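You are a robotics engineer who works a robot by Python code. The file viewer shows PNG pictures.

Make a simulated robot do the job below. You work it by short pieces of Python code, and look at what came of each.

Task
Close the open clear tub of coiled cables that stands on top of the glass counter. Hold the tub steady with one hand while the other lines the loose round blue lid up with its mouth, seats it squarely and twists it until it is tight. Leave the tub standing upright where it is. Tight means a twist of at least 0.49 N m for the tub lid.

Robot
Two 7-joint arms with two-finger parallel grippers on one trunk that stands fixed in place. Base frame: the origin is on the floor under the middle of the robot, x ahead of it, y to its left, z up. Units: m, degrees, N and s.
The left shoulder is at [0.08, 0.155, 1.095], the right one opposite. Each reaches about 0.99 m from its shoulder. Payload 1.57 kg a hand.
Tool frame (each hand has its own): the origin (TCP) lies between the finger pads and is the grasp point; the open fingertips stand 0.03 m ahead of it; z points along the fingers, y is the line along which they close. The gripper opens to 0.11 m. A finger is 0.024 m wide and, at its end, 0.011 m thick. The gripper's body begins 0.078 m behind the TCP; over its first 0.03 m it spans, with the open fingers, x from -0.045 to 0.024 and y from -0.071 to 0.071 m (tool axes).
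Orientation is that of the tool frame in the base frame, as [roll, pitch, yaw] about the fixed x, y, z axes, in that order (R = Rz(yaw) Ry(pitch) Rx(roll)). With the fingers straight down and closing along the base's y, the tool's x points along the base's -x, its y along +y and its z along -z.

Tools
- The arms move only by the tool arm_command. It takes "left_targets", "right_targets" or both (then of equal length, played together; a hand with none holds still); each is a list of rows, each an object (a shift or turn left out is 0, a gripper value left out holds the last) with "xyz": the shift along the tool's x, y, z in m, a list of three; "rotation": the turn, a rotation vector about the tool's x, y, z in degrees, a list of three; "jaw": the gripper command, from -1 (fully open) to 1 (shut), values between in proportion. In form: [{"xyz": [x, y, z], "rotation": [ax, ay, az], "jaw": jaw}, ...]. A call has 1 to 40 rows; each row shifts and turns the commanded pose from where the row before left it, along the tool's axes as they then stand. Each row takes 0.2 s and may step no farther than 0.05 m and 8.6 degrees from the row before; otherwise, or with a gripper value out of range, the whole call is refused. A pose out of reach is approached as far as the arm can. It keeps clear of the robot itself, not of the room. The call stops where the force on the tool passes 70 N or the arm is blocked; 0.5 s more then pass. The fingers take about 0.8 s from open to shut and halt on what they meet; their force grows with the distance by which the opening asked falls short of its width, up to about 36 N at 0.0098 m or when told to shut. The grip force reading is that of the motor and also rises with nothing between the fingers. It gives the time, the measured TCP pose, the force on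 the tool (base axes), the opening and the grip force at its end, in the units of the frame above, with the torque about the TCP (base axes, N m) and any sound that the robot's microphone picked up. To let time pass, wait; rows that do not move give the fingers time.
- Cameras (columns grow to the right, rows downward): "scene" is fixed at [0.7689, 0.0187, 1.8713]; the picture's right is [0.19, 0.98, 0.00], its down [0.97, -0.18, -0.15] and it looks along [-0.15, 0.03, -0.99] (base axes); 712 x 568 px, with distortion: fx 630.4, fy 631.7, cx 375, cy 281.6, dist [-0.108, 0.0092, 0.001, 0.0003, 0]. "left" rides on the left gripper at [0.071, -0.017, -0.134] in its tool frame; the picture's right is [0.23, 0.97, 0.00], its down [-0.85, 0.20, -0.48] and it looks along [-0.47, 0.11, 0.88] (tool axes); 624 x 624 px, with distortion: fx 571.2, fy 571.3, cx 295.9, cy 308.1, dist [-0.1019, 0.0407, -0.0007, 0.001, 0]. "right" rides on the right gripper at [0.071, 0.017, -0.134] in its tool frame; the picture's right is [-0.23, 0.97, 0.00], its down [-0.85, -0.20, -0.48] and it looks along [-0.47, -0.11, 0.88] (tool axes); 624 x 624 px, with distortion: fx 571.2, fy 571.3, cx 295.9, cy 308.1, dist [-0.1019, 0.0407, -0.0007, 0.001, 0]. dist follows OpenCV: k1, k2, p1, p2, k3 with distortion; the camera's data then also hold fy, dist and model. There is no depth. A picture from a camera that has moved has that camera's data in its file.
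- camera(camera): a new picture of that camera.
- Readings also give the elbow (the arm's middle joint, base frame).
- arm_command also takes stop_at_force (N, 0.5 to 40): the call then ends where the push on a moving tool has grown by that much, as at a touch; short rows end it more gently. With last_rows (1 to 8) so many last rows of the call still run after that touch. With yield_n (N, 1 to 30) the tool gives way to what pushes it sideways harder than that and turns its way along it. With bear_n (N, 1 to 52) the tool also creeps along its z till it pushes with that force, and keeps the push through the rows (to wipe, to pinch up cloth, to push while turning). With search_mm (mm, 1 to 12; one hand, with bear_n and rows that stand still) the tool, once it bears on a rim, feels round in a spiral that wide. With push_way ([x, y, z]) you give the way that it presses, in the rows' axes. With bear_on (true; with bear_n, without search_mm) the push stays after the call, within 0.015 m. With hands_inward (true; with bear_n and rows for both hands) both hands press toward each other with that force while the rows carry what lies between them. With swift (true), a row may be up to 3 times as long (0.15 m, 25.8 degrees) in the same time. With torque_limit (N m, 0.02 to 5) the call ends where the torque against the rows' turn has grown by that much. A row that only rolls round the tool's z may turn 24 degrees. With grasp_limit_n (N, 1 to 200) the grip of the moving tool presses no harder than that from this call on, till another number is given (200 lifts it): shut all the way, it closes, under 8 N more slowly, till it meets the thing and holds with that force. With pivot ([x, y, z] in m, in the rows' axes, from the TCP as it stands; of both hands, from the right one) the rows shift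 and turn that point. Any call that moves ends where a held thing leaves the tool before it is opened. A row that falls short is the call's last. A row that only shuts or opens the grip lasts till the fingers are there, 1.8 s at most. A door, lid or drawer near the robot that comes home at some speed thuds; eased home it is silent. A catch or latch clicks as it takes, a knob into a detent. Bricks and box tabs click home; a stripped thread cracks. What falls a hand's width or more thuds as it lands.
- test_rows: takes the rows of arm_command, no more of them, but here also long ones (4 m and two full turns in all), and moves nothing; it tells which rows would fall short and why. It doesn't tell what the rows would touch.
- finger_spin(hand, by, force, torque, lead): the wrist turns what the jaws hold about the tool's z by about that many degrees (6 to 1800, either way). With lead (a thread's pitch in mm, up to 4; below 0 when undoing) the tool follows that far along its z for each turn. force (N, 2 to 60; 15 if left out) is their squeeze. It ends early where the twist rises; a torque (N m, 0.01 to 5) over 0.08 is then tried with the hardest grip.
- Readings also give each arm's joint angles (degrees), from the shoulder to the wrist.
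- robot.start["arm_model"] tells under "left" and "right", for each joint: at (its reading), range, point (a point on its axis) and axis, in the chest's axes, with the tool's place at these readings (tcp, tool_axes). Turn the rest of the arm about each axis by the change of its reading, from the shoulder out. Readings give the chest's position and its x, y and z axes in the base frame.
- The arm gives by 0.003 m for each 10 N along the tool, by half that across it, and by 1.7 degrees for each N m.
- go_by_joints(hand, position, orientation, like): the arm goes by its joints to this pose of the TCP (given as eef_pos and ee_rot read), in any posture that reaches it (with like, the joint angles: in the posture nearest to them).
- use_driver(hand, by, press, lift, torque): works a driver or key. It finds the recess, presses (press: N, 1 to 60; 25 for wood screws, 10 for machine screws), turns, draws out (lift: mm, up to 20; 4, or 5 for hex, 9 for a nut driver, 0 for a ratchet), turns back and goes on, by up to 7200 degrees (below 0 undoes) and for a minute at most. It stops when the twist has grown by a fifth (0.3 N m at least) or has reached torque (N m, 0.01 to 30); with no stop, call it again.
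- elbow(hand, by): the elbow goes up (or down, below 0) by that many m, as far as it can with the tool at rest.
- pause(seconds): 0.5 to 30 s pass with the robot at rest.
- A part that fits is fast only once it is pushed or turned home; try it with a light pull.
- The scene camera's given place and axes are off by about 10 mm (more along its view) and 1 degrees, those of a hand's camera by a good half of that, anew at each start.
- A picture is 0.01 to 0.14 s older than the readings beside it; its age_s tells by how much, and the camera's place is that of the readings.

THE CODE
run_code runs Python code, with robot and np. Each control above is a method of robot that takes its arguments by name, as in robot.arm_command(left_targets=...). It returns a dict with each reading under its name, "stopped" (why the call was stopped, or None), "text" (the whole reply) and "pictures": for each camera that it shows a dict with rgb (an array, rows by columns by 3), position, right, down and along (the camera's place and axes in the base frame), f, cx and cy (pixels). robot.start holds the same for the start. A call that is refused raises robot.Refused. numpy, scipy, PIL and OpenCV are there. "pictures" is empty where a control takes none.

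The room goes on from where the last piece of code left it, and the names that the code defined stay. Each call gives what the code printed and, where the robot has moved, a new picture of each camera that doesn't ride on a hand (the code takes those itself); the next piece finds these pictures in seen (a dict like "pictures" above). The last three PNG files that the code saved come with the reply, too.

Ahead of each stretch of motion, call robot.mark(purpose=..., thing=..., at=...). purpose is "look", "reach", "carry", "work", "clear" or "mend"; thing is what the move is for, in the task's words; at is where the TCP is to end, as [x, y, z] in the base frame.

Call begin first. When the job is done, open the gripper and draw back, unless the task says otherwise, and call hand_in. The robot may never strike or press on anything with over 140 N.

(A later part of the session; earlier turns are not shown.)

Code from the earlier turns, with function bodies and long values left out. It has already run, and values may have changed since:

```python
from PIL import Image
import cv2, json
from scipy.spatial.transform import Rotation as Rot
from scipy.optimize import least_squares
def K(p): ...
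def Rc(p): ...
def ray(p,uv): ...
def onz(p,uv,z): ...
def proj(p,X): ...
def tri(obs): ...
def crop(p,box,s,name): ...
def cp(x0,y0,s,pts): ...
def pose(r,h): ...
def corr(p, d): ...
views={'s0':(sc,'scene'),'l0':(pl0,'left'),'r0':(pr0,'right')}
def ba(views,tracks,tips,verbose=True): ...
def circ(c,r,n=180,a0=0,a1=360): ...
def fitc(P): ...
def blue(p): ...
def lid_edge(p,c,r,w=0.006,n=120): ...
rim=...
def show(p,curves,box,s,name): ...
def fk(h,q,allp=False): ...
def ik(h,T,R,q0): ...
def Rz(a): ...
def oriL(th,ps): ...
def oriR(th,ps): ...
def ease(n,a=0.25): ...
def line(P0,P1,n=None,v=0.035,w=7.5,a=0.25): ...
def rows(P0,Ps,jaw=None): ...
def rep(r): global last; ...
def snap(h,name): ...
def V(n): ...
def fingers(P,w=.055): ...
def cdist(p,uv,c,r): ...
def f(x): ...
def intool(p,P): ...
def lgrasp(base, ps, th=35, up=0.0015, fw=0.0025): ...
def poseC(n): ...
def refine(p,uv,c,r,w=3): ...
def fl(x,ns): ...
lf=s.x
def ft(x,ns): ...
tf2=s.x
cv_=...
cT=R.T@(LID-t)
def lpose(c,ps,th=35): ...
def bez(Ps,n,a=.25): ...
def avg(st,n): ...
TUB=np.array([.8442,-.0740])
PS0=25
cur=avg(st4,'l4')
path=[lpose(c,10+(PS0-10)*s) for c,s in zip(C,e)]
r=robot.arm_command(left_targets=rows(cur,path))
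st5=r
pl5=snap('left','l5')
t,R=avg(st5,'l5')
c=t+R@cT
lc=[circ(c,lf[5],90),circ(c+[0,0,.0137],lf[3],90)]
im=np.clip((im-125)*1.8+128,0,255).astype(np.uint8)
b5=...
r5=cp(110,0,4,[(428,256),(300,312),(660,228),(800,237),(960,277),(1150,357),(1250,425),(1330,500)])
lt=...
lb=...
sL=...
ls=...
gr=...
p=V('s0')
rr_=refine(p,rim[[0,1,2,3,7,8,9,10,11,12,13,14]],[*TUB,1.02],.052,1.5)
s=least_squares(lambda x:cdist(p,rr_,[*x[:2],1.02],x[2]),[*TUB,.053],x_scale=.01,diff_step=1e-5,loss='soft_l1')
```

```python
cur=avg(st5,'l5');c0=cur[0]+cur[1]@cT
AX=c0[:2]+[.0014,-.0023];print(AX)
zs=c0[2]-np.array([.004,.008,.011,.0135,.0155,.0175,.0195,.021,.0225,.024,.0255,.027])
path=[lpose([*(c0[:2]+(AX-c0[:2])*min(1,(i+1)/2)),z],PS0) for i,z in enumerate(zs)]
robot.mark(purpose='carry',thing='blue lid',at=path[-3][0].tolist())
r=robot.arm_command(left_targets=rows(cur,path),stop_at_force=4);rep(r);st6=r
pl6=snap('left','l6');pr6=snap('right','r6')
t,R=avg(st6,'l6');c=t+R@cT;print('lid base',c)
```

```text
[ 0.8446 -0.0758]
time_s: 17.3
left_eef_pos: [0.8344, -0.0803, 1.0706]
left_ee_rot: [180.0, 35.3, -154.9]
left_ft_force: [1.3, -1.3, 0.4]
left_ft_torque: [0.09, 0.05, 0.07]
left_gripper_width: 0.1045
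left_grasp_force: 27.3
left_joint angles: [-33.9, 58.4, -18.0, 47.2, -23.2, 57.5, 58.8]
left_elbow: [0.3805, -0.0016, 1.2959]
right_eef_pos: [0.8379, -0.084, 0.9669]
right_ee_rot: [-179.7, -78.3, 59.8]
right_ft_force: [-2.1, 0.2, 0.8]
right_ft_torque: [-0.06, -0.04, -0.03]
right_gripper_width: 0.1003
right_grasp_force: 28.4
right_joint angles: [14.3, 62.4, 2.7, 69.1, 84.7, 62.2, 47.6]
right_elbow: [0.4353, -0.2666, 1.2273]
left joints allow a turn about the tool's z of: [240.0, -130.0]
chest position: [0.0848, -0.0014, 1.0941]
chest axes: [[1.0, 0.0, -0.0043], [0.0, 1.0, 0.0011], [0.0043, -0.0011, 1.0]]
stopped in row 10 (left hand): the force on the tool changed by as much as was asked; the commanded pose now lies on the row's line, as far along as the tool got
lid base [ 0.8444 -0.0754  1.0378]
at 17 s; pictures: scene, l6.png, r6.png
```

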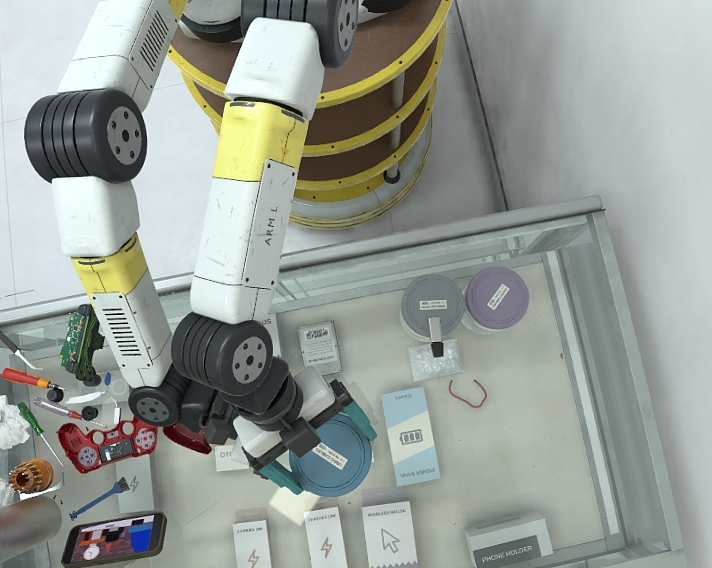

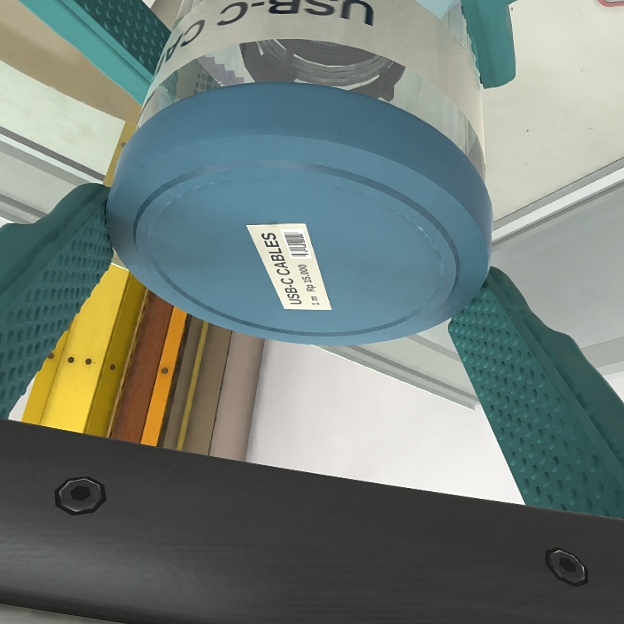

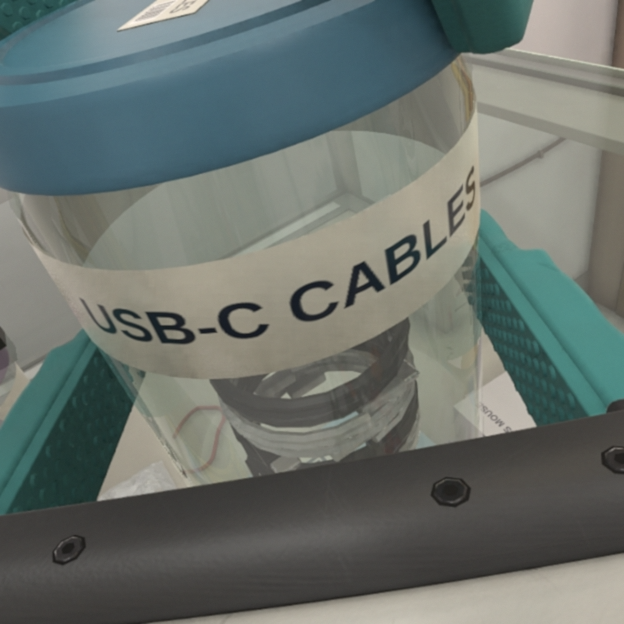

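```python
def circT(x,dz,r,n=720):
    R=Rot.from_rotvec([x[3],x[4],0]).as_matrix();return np.array(x[:3])+circ([0,0,dz],r,n)@R.T
def qd(p,uv,P):
    Q=proj(p,P);n=len(Q);i=np.linalg.norm(uv[:,None]-Q[None],axis=2).argmin(1)
    T=Q[(i+1)%n]-Q[i-1];T/=np.linalg.norm(T,axis=1,keepdims=True);e=uv-Q[i];return T[:,0]*e[:,1]-T[:,1]*e[:,0]
def arcpts(p,c,r,angs,w):
    d=p['position']-np.array(c);a=np.arctan2(d[1],d[0])+np.radians(angs)
    uv=proj(p,np.array(c)+r*np.c_[np.cos(a),np.sin(a),0*a]);uv=uv[((uv>6)&(uv<617)).all(1)]
    return refine(p,uv,c,r,w)
def meas(n,zl,plot=None,tub=(.8445,-.0762,1.0212)):
    p=V(n);left=views[n][1]=='left'
    xl=np.array([*tub[:2],zl,0,0]);xt=np.array([*tub,0,0])
    for w in (12,4,2):
        e1=arcpts(p,xl[:3],lf[5],np.arange(-60,61,6),w);e2=arcpts(p,xl[:3]+[0,0,.0137],lf[3],np.r_[np.arange(-42,43,6),np.arange(135,226,9)] if left else np.arange(-42,25,6),w)
        e3=arcpts(p,xt[:3],.0518,np.arange(-60,61,6),w);e4=arcpts(p,xt[:3]-[0,0,.0268],.0518,np.arange(-54,55,6),w) if not left else np.zeros((0,2))
        pr=lambda x:x[3:]*(3000 if w>5 else 30)
        s1=least_squares(lambda x:np.r_[qd(p,e1,circT(x,0,lf[5])),qd(p,e2,circT(x,.0137,lf[3])),pr(x)],xl,x_scale=.01,loss='cauchy',f_scale=w/3);xl=s1.x
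        s2=least_squares(lambda x:np.r_[qd(p,e3,circT(x,0,.0518)),qd(p,e4,circT(x,-.0268,.0518)) if len(e4) else [],x[3:]*3000],xt,x_scale=.01,loss='cauchy',f_scale=w/3);xt=s2.x
    print(n,'lid',xl[:3],'tilt',np.degrees(xl[3:]).round(1),'tub',xt[:3],'lid-band mm',((xl-xt)[:3]*1e3).round(1),'res',np.median(abs(s1.fun)).round(2),np.median(abs(s2.fun)).round(2))
    if plot: show(p,[circT(xl,0,lf[5],90),circT(xl,.0137,lf[3],90),circT(xt,0,.0518,90),circT(xt,-.0268,.0518,90)],(0,0,624,420),2,plot)
    return xl,xt
meas('l6',1.0378,'l.png');meas('r6',1.0365,'r.png',tub=(.8442,-.074,1.020));
```

```text
l6 lid [ 0.8435 -0.0756  1.0369] tilt [-0.2 -0.4] tub [ 0.8437 -0.0755  1.021 ] lid-band mm [-0.2 -0.2 15.8] res 0.13 0.18
r6 lid [ 0.8432 -0.0772  1.0375] tilt [ 0.3 -0.2] tub [ 0.8434 -0.0764  1.0215] lid-band mm [-0.2 -0.8 16. ] res 0.08 0.11
at 17 s; pictures: l.png, r.png
```

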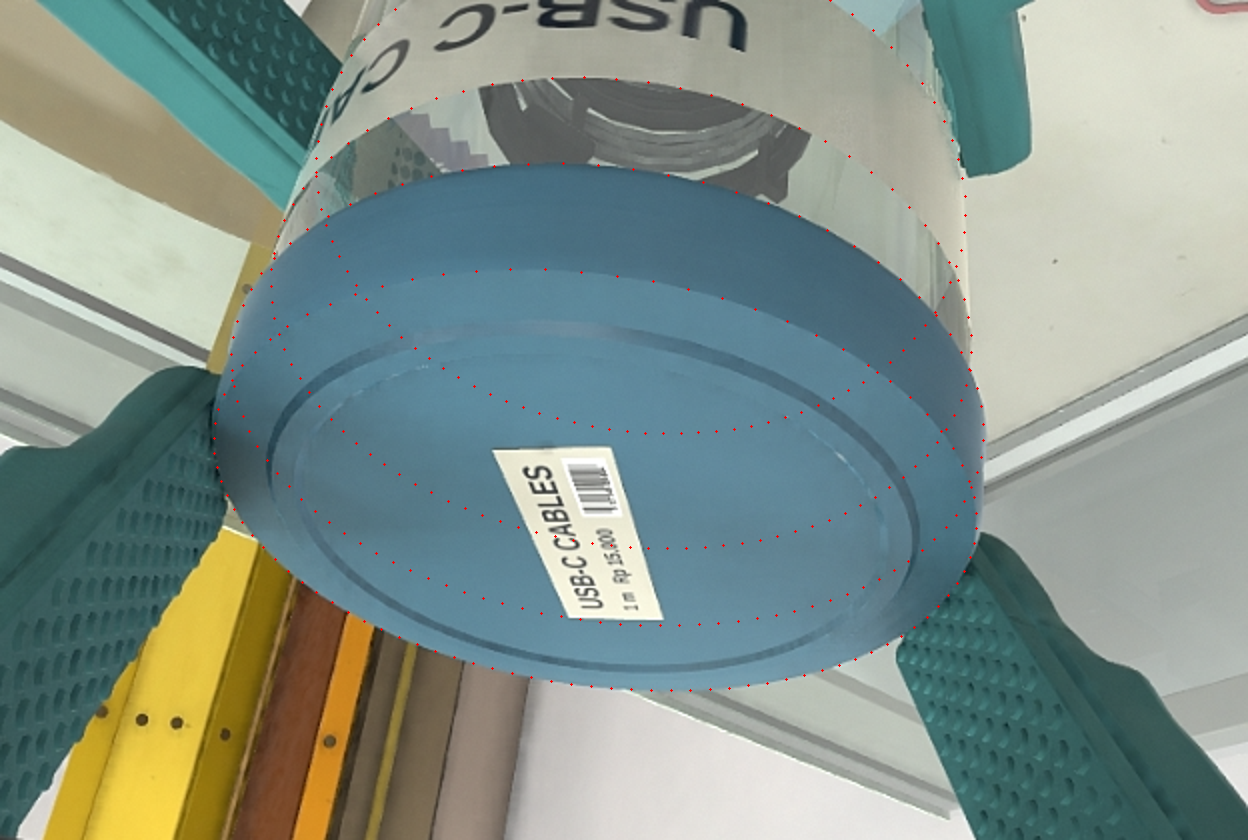

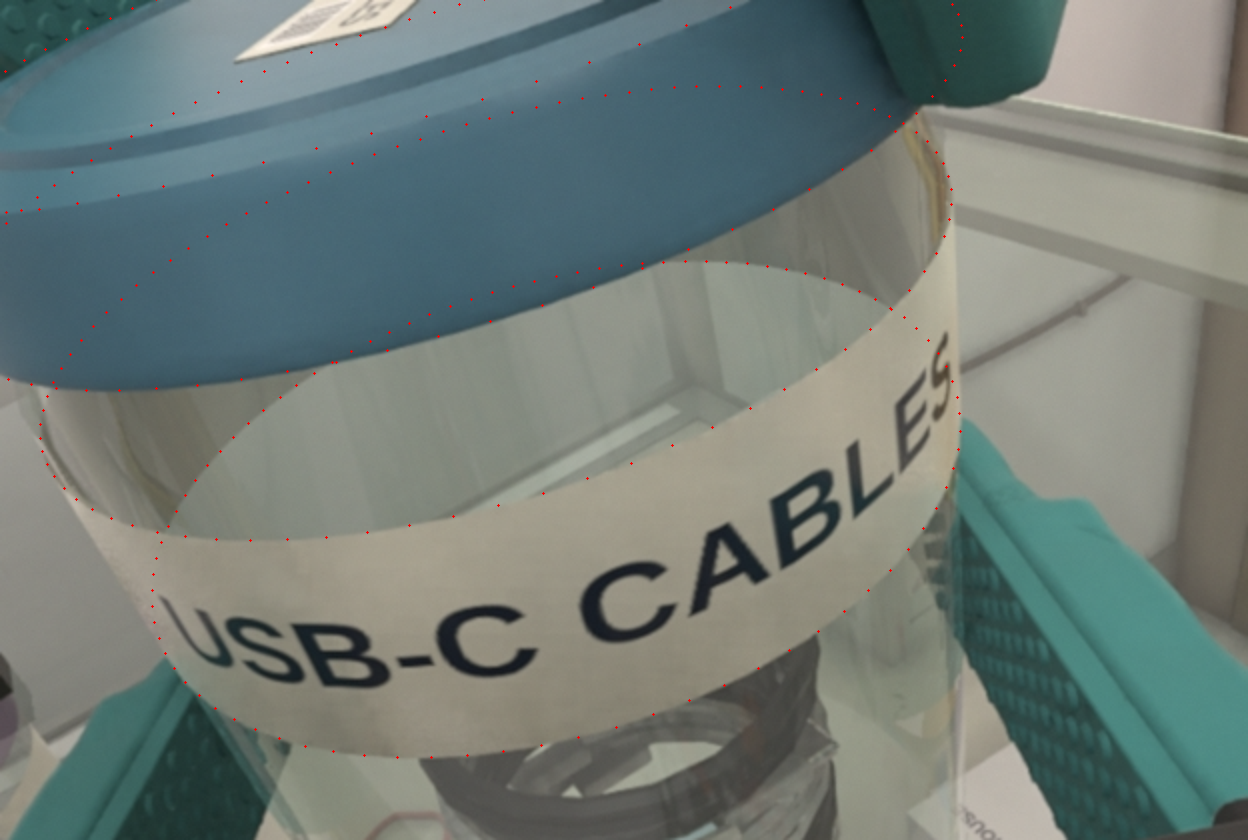

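```python
dn=oriL(35,0).T@np.array([0,0,-1.])
def twist(steps,dz,jaw=None):
    out=[]
    for a,d in zip(steps,dz):
        q={'xyz':(dn*d).tolist(),'rotation':(dn*a).tolist()}
        if jaw is not None:q['jaw']=jaw
        out.append(q)
    return out
def brief(r):
    t,R=pose(r,'left');print('stopped',r['stopped']);print('psi',round(np.degrees(np.arctan2(R[1,2],R[0,2])),1),'lidbase',t+R@cT)
n=16;steps=np.diff(np.r_[0,ease(n,.15)])*95
dz=steps/95*.0009;dz[0]+=.0012
robot.mark(purpose='work',thing='blue lid',at=lpose([*AX,1.036],-70)[0].tolist())
r=robot.arm_command(left_targets=twist(steps,dz),pivot=cT.tolist(),torque_limit=0.35);rep(r);brief(r);st7=r
snap('left','l7');snap('right','r7')
meas('l7',1.036,'l.png',tub=(.8437,-.0755,1.021));meas('r7',1.0365,'r.png',tub=(.8434,-.076,1.0215));
```

```text
time_s: 20.8
left_eef_pos: [0.8399, -0.0652, 1.068]
left_ee_rot: [179.9, 35.1, 110.2]
left_ft_force: [-1.5, -1.4, 3.2]
left_ft_torque: [-0.17, 0.06, 0.05]
left_gripper_width: 0.1045
left_grasp_force: 27.6
left_joint angles: [-0.2, 65.1, 36.6, 31.9, -13.0, 69.7, -56.1]
left_elbow: [0.4471, 0.1521, 1.234]
right_eef_pos: [0.8392, -0.0821, 0.9676]
right_ee_rot: [-178.7, -78.2, 58.6]
right_ft_force: [1.5, 2.8, 0.7]
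right_ft_torque: [-0.11, -0.02, -0.12]
right_gripper_width: 0.1003
right_grasp_force: 28.2
right_joint angles: [14.1, 62.3, 2.7, 69.3, 84.8, 61.9, 47.8]
right_elbow: [0.4355, -0.2655, 1.225]
left joints allow a turn about the tool's z of: [120.0, -240.0]
chest position: [0.0841, -0.0013, 1.0938]
chest axes: [[1.0, 0.0001, -0.0044], [-0.0001, 1.0, 0.0005], [0.0044, -0.0005, 1.0]]
stopped None
psi -69.6 lidbase [ 0.8438 -0.0758  1.0358]
l7 lid [ 0.8432 -0.0763  1.0353] tilt [-0.2  0.2] tub [ 0.8431 -0.0761  1.0212] lid-band mm [ 0.  -0.2 14.1] res 0.11 0.19
r7 lid [ 0.8449 -0.0743  1.0364] tilt [-0.7  0.1] tub [ 0.8451 -0.0739  1.0221] lid-band mm [-0.2 -0.4 14.4] res 0.37 0.17
at 21 s; pictures: scene, r7.png, l.png, r.png
```

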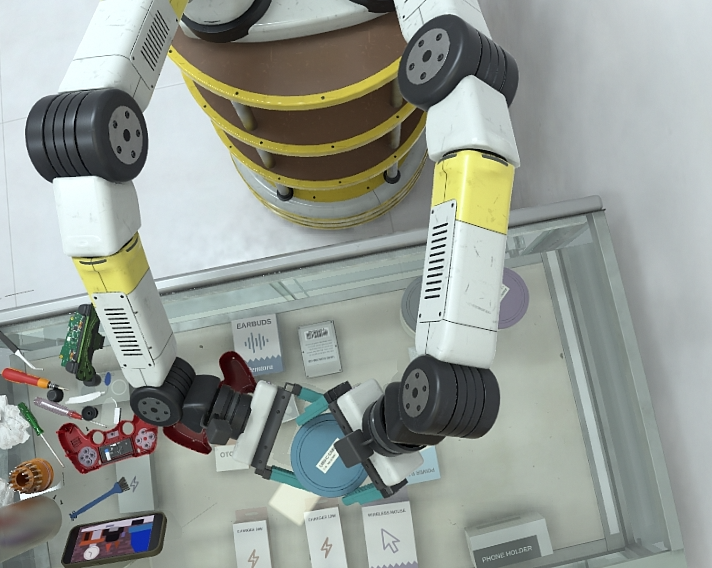

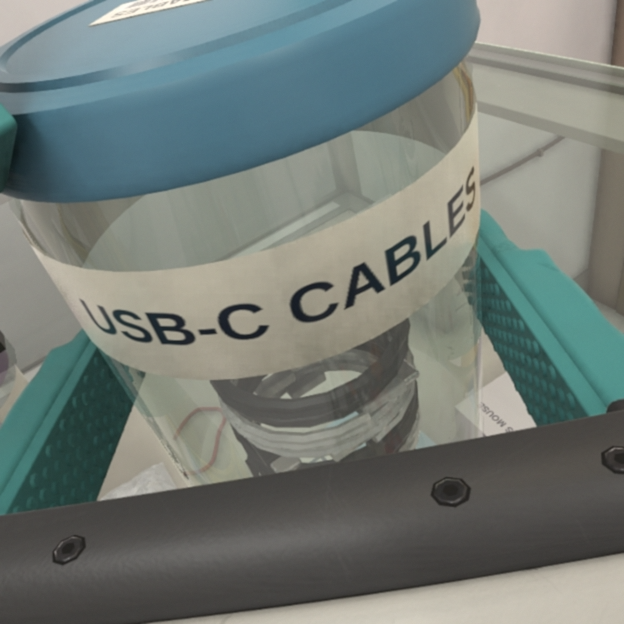

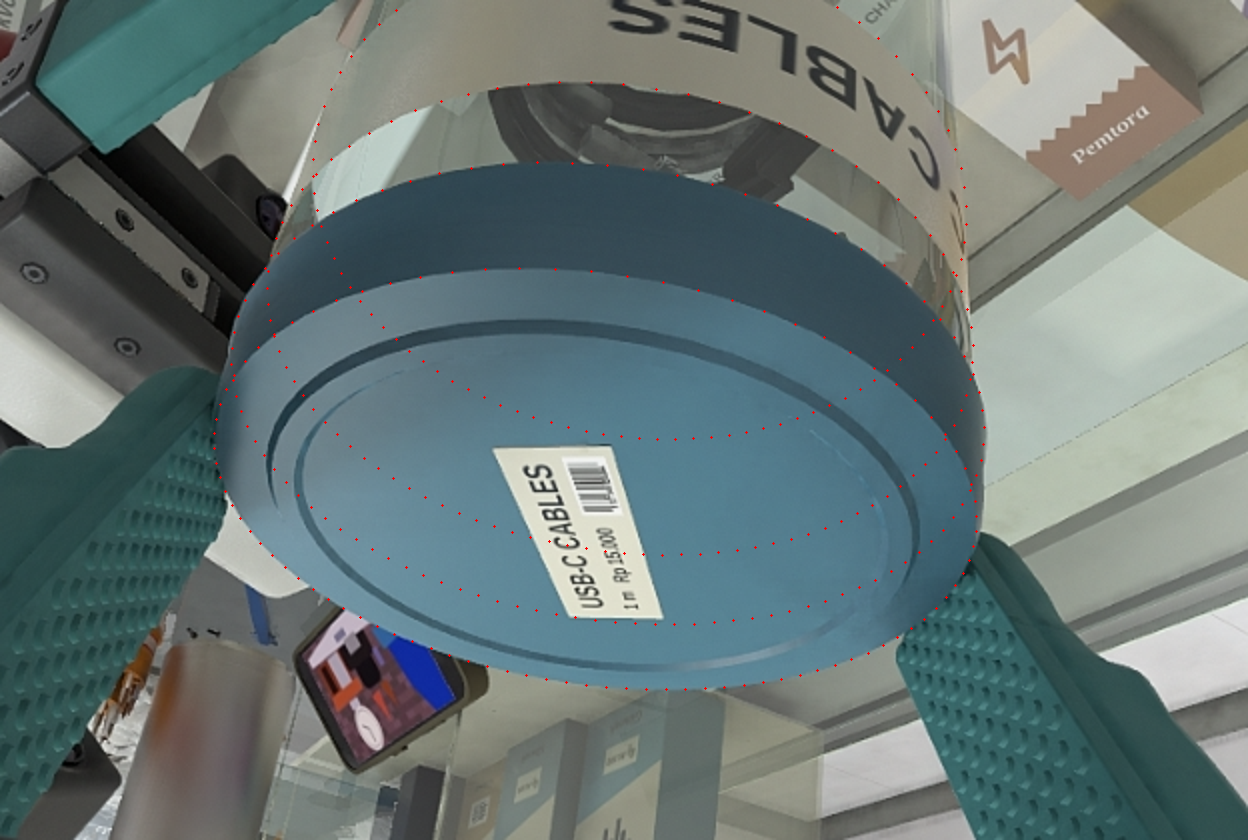

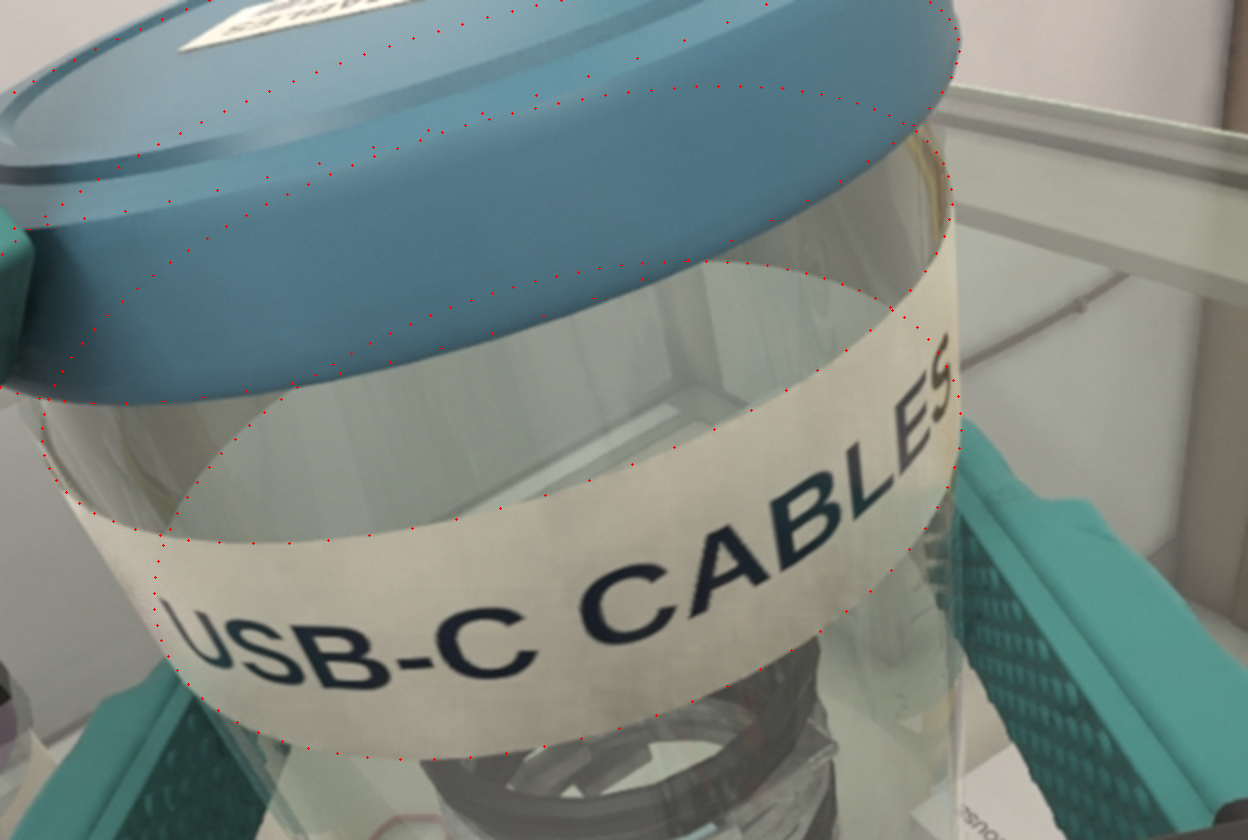

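```python
def regrip(deg,lift=0.0005):
    n=int(np.ceil(deg/8.3/.85));steps=-np.diff(np.r_[0,ease(n,.15)])*deg
    dz=np.zeros(n);dz[0]=-lift
    r=robot.arm_command(left_targets=[{'jaw':-1}]+twist(steps,dz)+[{'jaw':1}],pivot=cT.tolist());return r
robot.mark(purpose='work',thing='blue lid',at=lpose([*AX,1.036],25)[0].tolist())
r=regrip(95);rep(r);brief(r);st8=r
snap('left','l8');snap('right','r8')
meas('l8',1.036,'l.png',tub=(.8437,-.0755,1.021));meas('r8',1.036,'r.png',tub=(.8434,-.076,1.0215));
```

```text
time_s: 25.6
left_eef_pos: [0.8347, -0.0806, 1.0679]
left_ee_rot: [179.8, 34.9, -154.7]
left_ft_force: [-1.5, -0.1, 0.5]
left_ft_torque: [0.0, 0.02, -0.01]
left_gripper_width: 0.1061
left_grasp_force: 27.9
left_joint angles: [-34.2, 59.2, -19.4, 46.0, -21.5, 58.2, 58.1]
left_elbow: [0.3835, -0.0064, 1.2941]
right_eef_pos: [0.8389, -0.0852, 0.9671]
right_ee_rot: [-178.5, -78.3, 58.5]
right_ft_force: [1.9, 0.3, 0.3]
right_ft_torque: [-0.02, 0.05, 0.0]
right_gripper_width: 0.1003
right_grasp_force: 28.3
right_joint angles: [14.3, 62.4, 2.7, 69.1, 84.6, 62.2, 47.9]
right_elbow: [0.4362, -0.2655, 1.2271]
left joints allow a turn about the tool's z of: [240.0, -130.0]
chest position: [0.0853, -0.0017, 1.0951]
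chest axes: [[1.0, -0.0001, -0.0043], [0.0001, 1.0, 0.0011], [0.0043, -0.0011, 1.0]]
stopped None
psi 25.6 lidbase [ 0.8447 -0.0757  1.0357]
l8 lid [ 0.843  -0.0773  1.037 ] tilt [-0.1 -0.1] tub [ 0.843  -0.0772  1.0221] lid-band mm [-0.1 -0.1 14.9] res 0.16 0.09
r8 lid [ 0.8434 -0.0763  1.0367] tilt [-0.3  0.1] tub [ 0.8435 -0.0753  1.0216] lid-band mm [-0.2 -0.9 15.1] res 0.23 0.2
at 26 s; pictures: scene, r8.png, l.png, r.png
```

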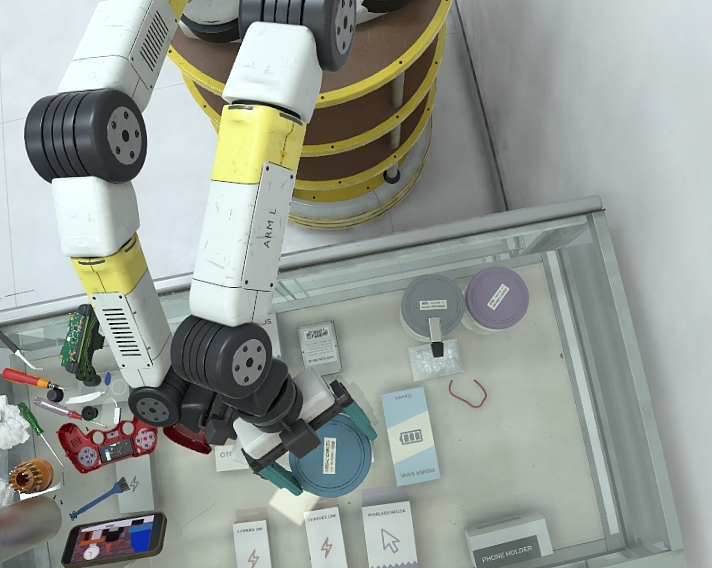

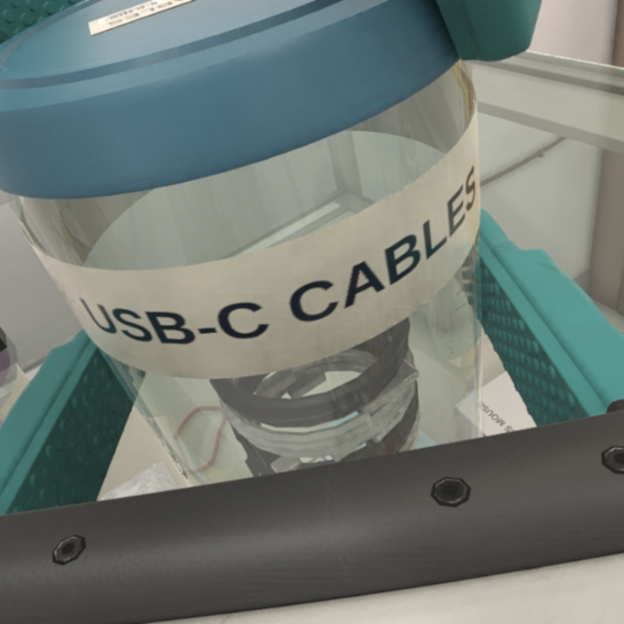

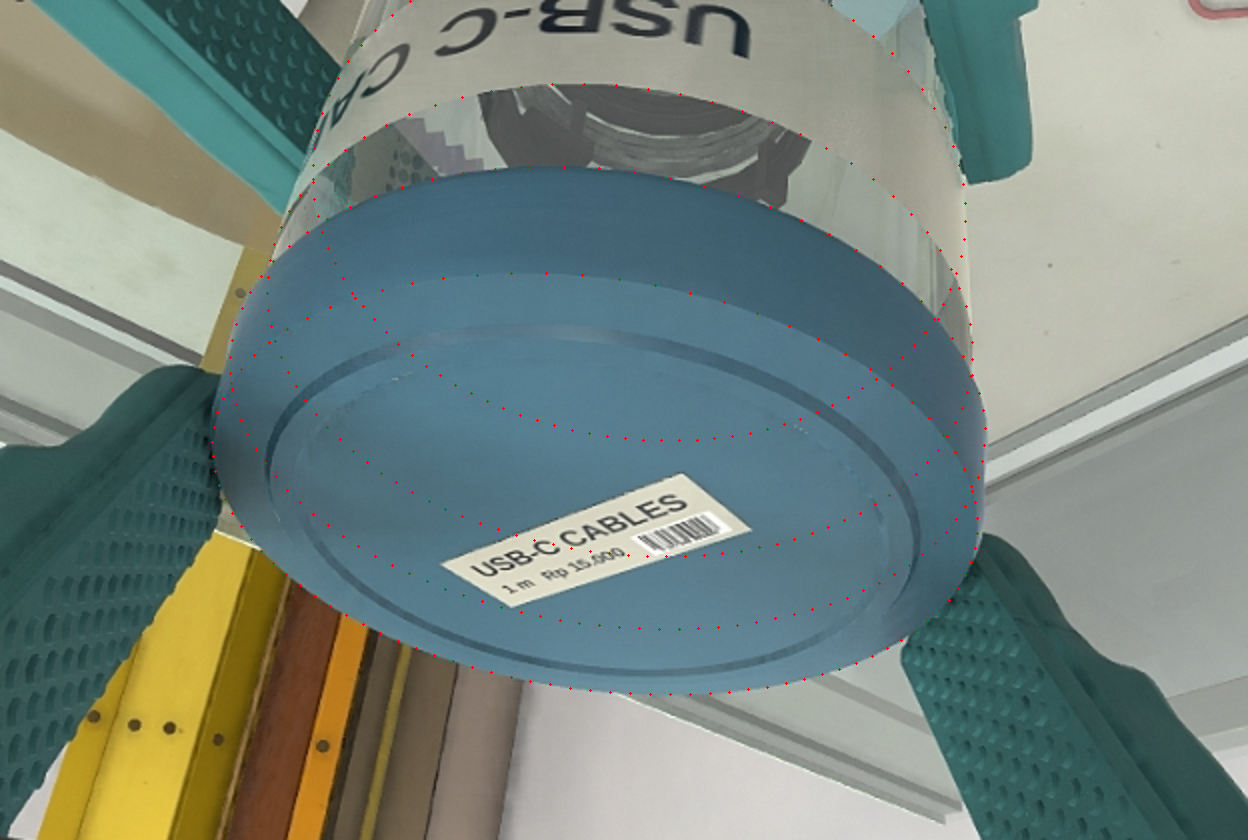

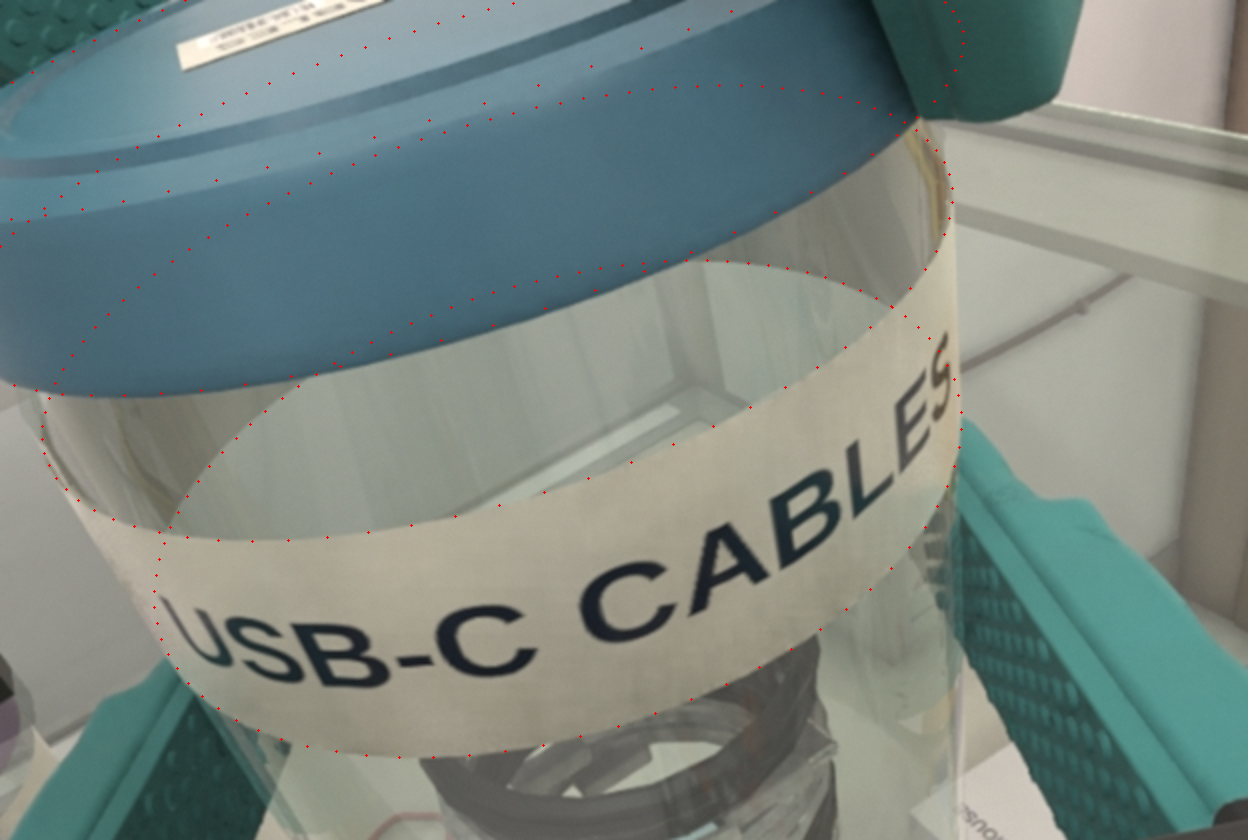

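```python
def label(n,z=1.05):
    p=V(n);im=p['rgb'].astype(int)
    m=((im[...,0]>im[...,2]-3)&(im[...,0]>110)).astype(np.uint8)
    M=np.zeros_like(m);cv2.fillPoly(M,[proj(p,circ([.8435,-.076,z],.034,40)).astype(np.int32)],1)
    v,u=np.nonzero(m*M);P=onz(p,np.c_[u,v],z)[:,:2]
    (cx,cy),(w,h),a=cv2.minAreaRect((P*1000).astype(np.float32));a=a if w>h else a+90
    return round((a+90)%180-90,1),round(max(w,h),1),round(min(w,h),1)
print([label(n) for n in ('l6','l7','l8')])
n=16;steps=np.diff(np.r_[0,ease(n,.15)])*95
dz=steps/95*.0016;dz[0]+=.0003
robot.mark(purpose='work',thing='blue lid',at=lpose([*AX,1.034],-70)[0].tolist())
r=robot.arm_command(left_targets=twist(steps,dz),pivot=cT.tolist(),torque_limit=0.35);rep(r);brief(r);st9=r
snap('left','l9');snap('right','r9');print(label('l9',1.048))
meas('l9',1.0345,'l.png',tub=(.8437,-.0755,1.021));meas('r9',1.035,'r.png',tub=(.8434,-.076,1.0215));
```

```text
[(46.7, 45.3, 15.1), (-48.2, 44.2, 14.6), (-12.7, 45.5, 15.1)]
time_s: 29.2
left_eef_pos: [0.8396, -0.066, 1.067]
left_ee_rot: [180.0, 35.2, 110.2]
left_ft_force: [-2.6, -2.7, 2.2]
left_ft_torque: [-0.1, 0.24, 0.06]
left_gripper_width: 0.106
left_grasp_force: 27.0
left_joint angles: [-0.2, 64.8, 35.6, 32.7, -11.9, 69.1, -56.4]
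left_elbow: [0.4458, 0.1526, 1.2341]
right_eef_pos: [0.8382, -0.0828, 0.967]
right_ee_rot: [-179.2, -78.2, 59.1]
right_ft_force: [0.2, 3.1, 0.2]
right_ft_torque: [-0.17, 0.04, -0.04]
right_gripper_width: 0.1003
right_grasp_force: 27.6
right_joint angles: [14.1, 62.3, 2.7, 69.3, 84.8, 61.9, 47.6]
right_elbow: [0.4308, -0.2656, 1.2292]
left joints allow a turn about the tool's z of: [120.0, -240.0]
chest position: [0.0841, -0.0009, 1.0954]
chest axes: [[1.0, 0.0, -0.0044], [0.0, 1.0, 0.0005], [0.0044, -0.0005, 1.0]]
stopped None
psi -69.8 lidbase [ 0.8435 -0.0766  1.0349]
(72.5, 45.7, 15.0)
l9 lid [ 0.8434 -0.0762  1.0354] tilt [-0.3  0.1] tub [ 0.8435 -0.0764  1.0213] lid-band mm [-0.1  0.2 14.1] res 0.14 0.12
r9 lid [ 0.8426 -0.074   1.0358] tilt [0.1 0. ] tub [ 0.8428 -0.0736  1.0218] lid-band mm [-0.3 -0.4 14. ] res 0.12 0.11
at 29 s; pictures: scene, r9.png, l.png, r.png
```

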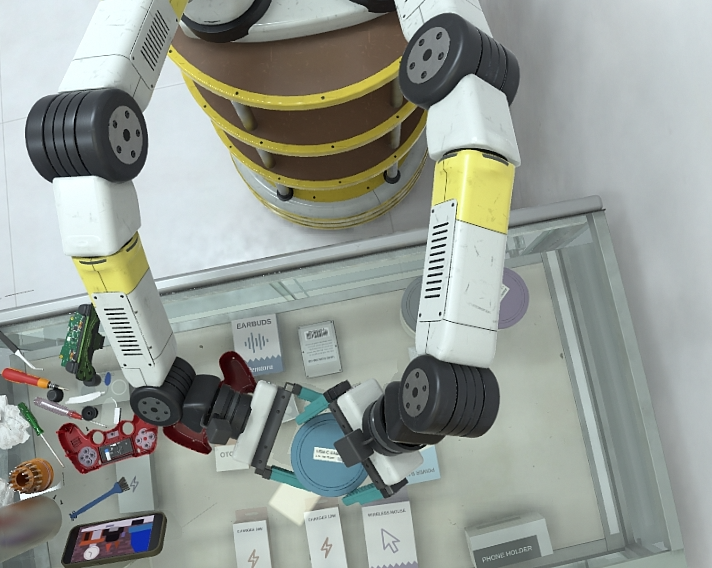

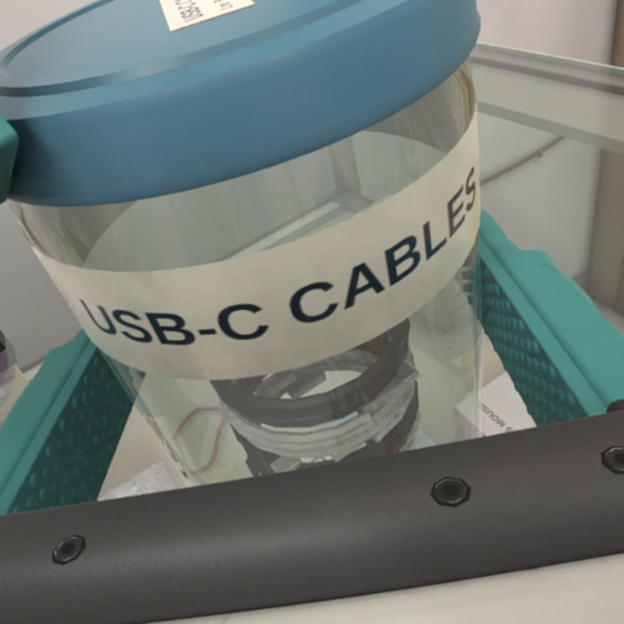

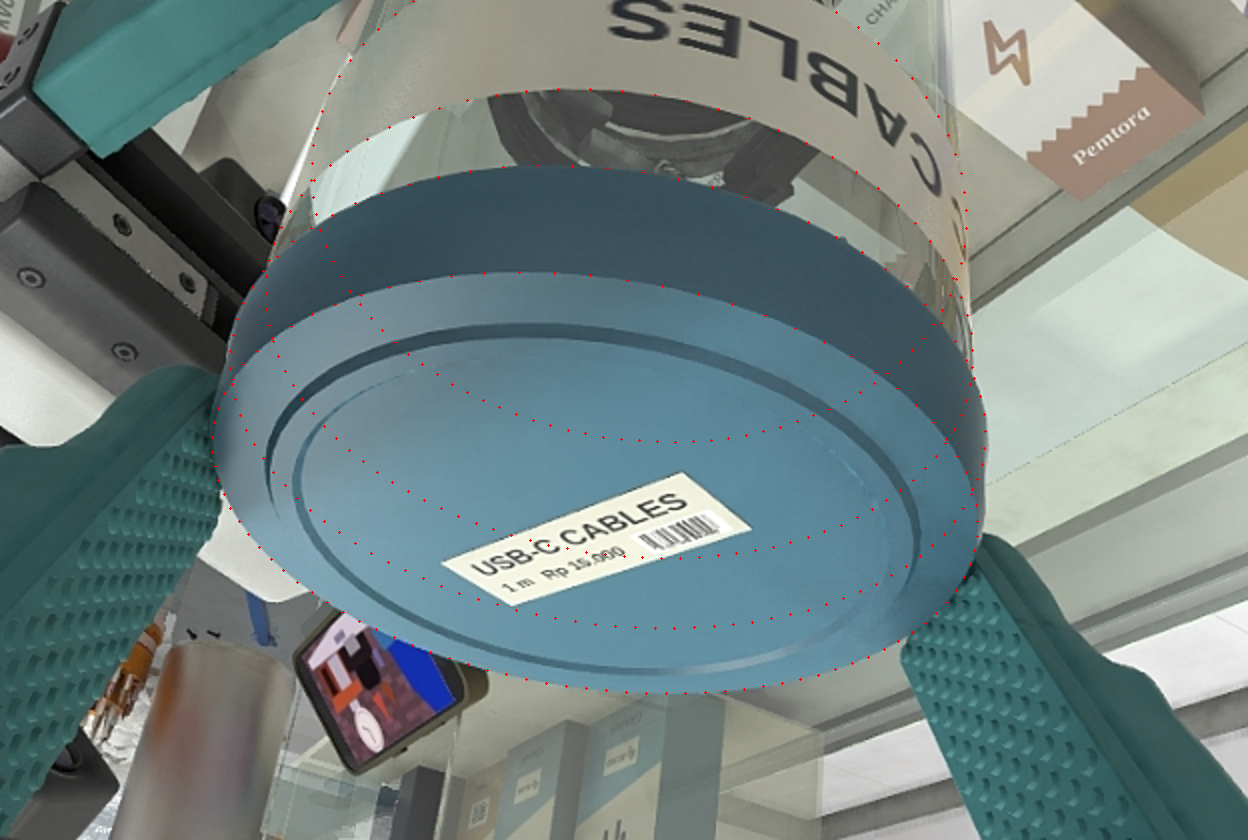

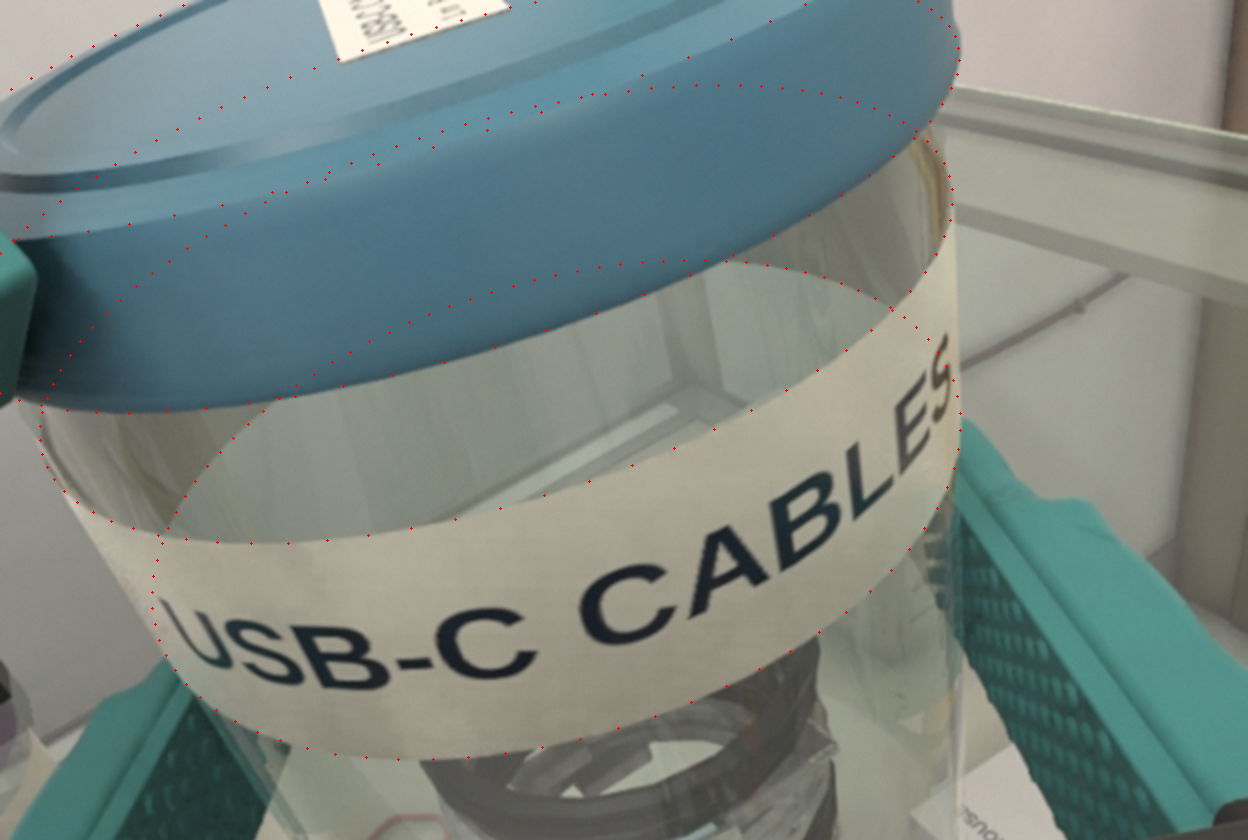

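```python
def back_rows(ps0,ps1,corr3):
    c=np.array([*AX,1.035]);P0=lpose(c,ps0);deg=ps1-ps0
    n=int(np.ceil((deg-6)/8.3));st=np.r_[0,3,[(deg-6)/n]*n,3,0,0];ps=ps0+np.cumsum(st)
    off=np.r_[.009,.018,[.022]*n,.017,.007,0]
    path=[]
    for a,o in zip(ps,off):
        t,R=lpose(c+np.array(corr3)*(a-ps0)/deg,a);path.append((t-R[:,2]*o,R))
    return [{'jaw':-1}]+rows(P0,path)
robot.mark(purpose='work',thing='blue lid',at=lpose([*AX,1.035],25)[0].tolist())
br=back_rows(-70,25,[-.0003,-.0002,.0007])
print(robot.test_rows(left_targets=br)['text'])
```

```text
every row is in reach
at 29 s; pictures: scene
```

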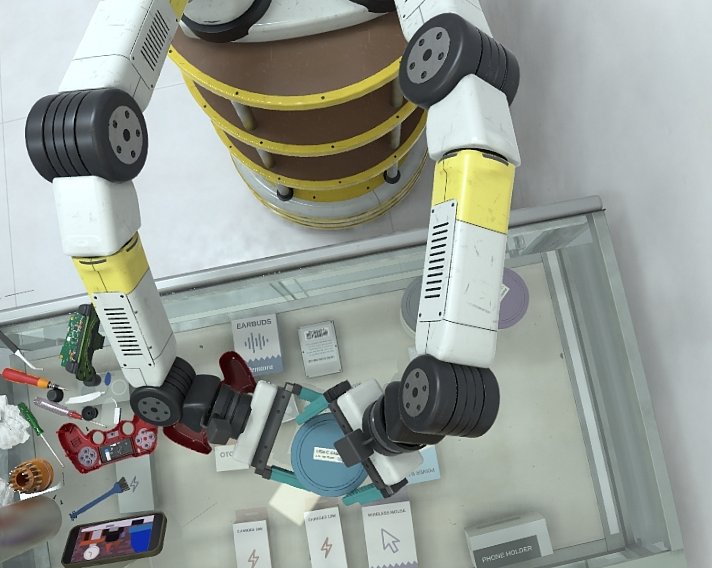

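```python
def regrip2(ps0,ps1,corr3):
    r=robot.arm_command(left_targets=[{'jaw':-1}]);print(r['time_s'],r['left_gripper_width'],r['left_ft_force'])
    if r['left_gripper_width']<.1093:
        r=robot.arm_command(left_targets=[{},{}]);print('waited',r['time_s'],r['left_gripper_width'],r['left_ft_force'])
    assert r['left_gripper_width']>.109
    r=robot.arm_command(left_targets=back_rows(ps0,ps1,corr3)[1:]);print(r['time_s'],r['stopped'],r['left_ft_force'],r['left_ft_torque'],r['left_eef_pos'])
    if np.linalg.norm(r['left_ft_force'])>4 or r['stopped']: print('contact, not closing');return r
    return robot.arm_command(left_targets=[{'jaw':1}])
r=regrip2(-70,25,[-.0003,-.0002,.0007]);rep(r);brief(r);st10=r
snap('left','l10');snap('right','r10');print(label('l10',1.049))
meas('l10',1.0354,None,tub=(.8437,-.0755,1.021));meas('r10',1.0355,None,tub=(.8434,-.076,1.0215));
```

```text
31.0 0.11 [0.1, -0.3, 0.3]
35.4 None [-0.6, 0.1, -0.2] [-0.02, 0.0, 0.02] [0.8345, -0.0812, 1.065]
time_s: 36.4
left_eef_pos: [0.8342, -0.0807, 1.065]
left_ee_rot: [180.0, 34.9, -154.5]
left_ft_force: [0.0, 0.3, -0.5]
left_mean force: [-0.27, 0.28, 0.01]
left_ft_torque: [-0.01, -0.03, 0.0]
left_gripper_width: 0.1054
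left_grasp_force: 28.4
left_joint angles: [-34.5, 59.2, -20.1, 46.4, -21.0, 57.8, 58.3]
left_elbow: [0.3801, -0.0073, 1.2935]
right_eef_pos: [0.8382, -0.0839, 0.967]
right_ee_rot: [-179.0, -78.3, 58.9]
right_ft_force: [1.0, -0.2, 1.1]
right_mean force: [0.32, -0.47, 0.68]
right_ft_torque: [-0.03, 0.05, -0.04]
right_gripper_width: 0.1003
right_grasp_force: 28.4
right_joint angles: [14.3, 62.3, 2.7, 69.2, 84.7, 62.1, 47.7]
right_elbow: [0.434, -0.2656, 1.2254]
left joints allow a turn about the tool's z of: [240.0, -130.0]
chest position: [0.0847, -0.0018, 1.0935]
chest axes: [[1.0, 0.0, -0.0043], [0.0, 1.0, 0.0011], [0.0043, -0.0011, 1.0]]
stopped None
psi 25.5 lidbase [ 0.8443 -0.0759  1.0328]
(72.0, 44.8, 15.0)
l10 lid [ 0.8432 -0.0766  1.0348] tilt [-0.1 -0.3] tub [ 0.8433 -0.0765  1.0208] lid-band mm [-0.2 -0.1 14. ] res 0.11 0.09
r10 lid [ 0.8437 -0.0772  1.0361] tilt [ 0.1 -0.1] tub [ 0.8438 -0.0761  1.0217] lid-band mm [-0.2 -1.1 14.4] res 0.07 0.13
at 36 s; pictures: scene, l10.png, r10.png
```

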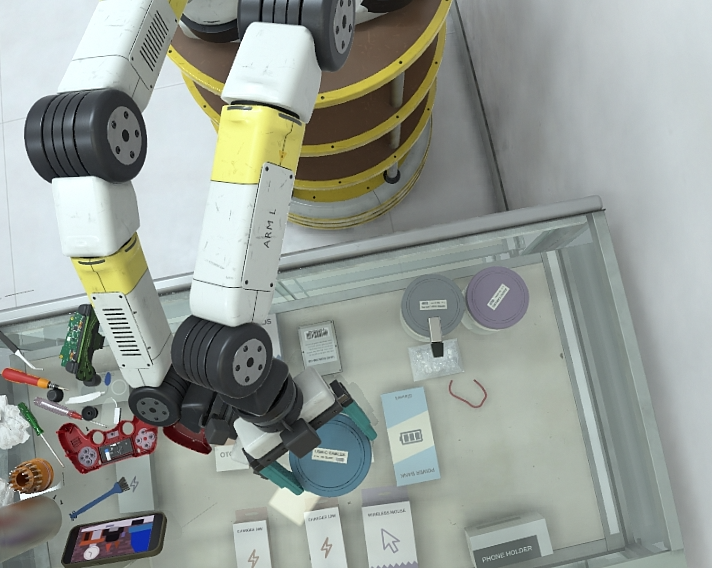

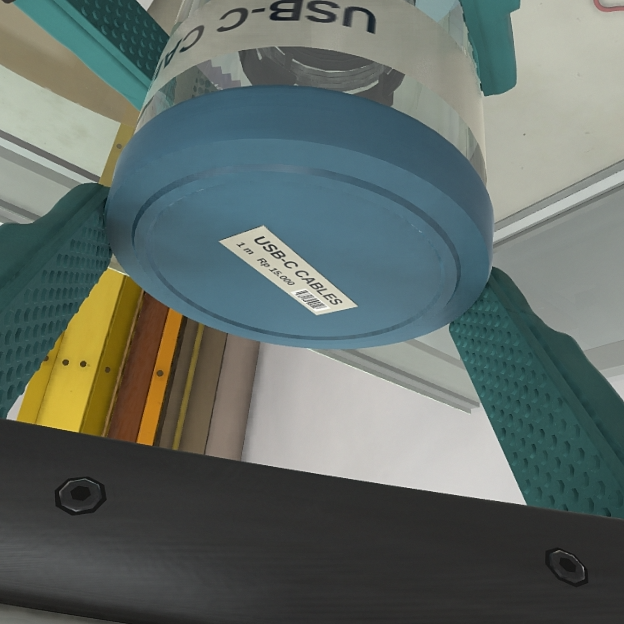

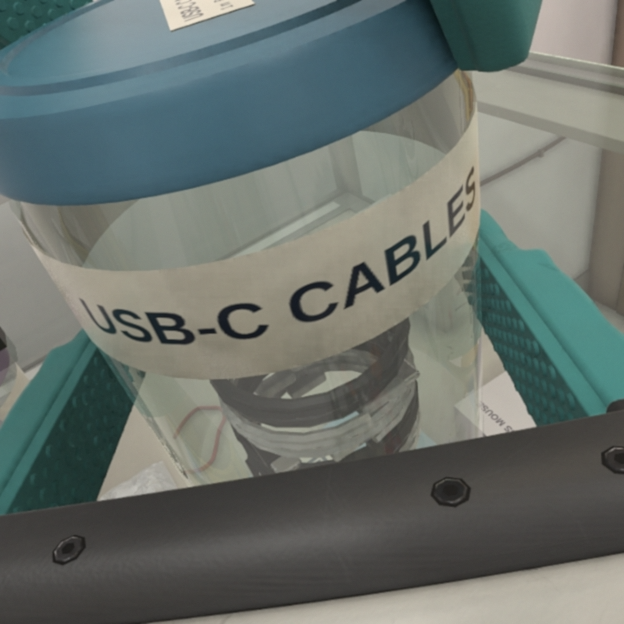

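```python
n=19;steps=np.diff(np.r_[0,ease(n,.1)])*95
dz=steps/95*.0011
robot.mark(purpose='work',thing='blue lid',at=lpose([*AX,1.032],-70)[0].tolist())
r=robot.arm_command(left_targets=twist(steps,dz),pivot=cT.tolist(),torque_limit=0.3);rep(r);brief(r);st11=r
snap('left','l11');snap('right','r11');print(label('l11',1.048))
meas('l11',1.034,None,tub=(.8437,-.0755,1.021));meas('r11',1.0345,None,tub=(.8434,-.075,1.0215));
```

```text
time_s: 40.7
left_eef_pos: [0.8389, -0.0669, 1.0663]
left_ee_rot: [-179.7, 35.2, 110.6]
left_ft_force: [-2.5, -2.1, 1.2]
left_ft_torque: [-0.07, 0.17, 0.28]
left_gripper_width: 0.1054
left_grasp_force: 28.4
left_joint angles: [-0.5, 65.2, 35.1, 32.0, -11.5, 69.2, -56.3]
left_elbow: [0.4494, 0.1532, 1.2328]
right_eef_pos: [0.8384, -0.0808, 0.9668]
right_ee_rot: [-178.8, -78.2, 58.3]
right_ft_force: [3.8, 2.7, -0.1]
right_ft_torque: [0.0, -0.02, -0.35]
right_gripper_width: 0.1002
right_grasp_force: 28.0
right_joint angles: [14.2, 62.1, 2.9, 69.7, 85.3, 61.4, 47.4]
right_elbow: [0.4322, -0.266, 1.2274]
left joints allow a turn about the tool's z of: [120.0, -240.0]
chest position: [0.0844, -0.0009, 1.0945]
chest axes: [[1.0, 0.0001, -0.0044], [-0.0001, 1.0, 0.0005], [0.0044, -0.0005, 1.0]]
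stopped None
psi -69.9 lidbase [ 0.8427 -0.0776  1.0342]
(-22.6, 44.5, 14.9)
l11 lid [ 0.844  -0.0771  1.034 ] tilt [-0.4  0.3] tub [ 0.8444 -0.0776  1.0205] lid-band mm [-0.4  0.5 13.5] res 0.11 0.15
r11 lid [ 0.8439 -0.0747  1.0349] tilt [ 0.  -0.3] tub [ 0.8442 -0.074   1.0217] lid-band mm [-0.3 -0.7 13.3] res 0.32 0.19
at 41 s; pictures: scene, l11.png, r11.png
```

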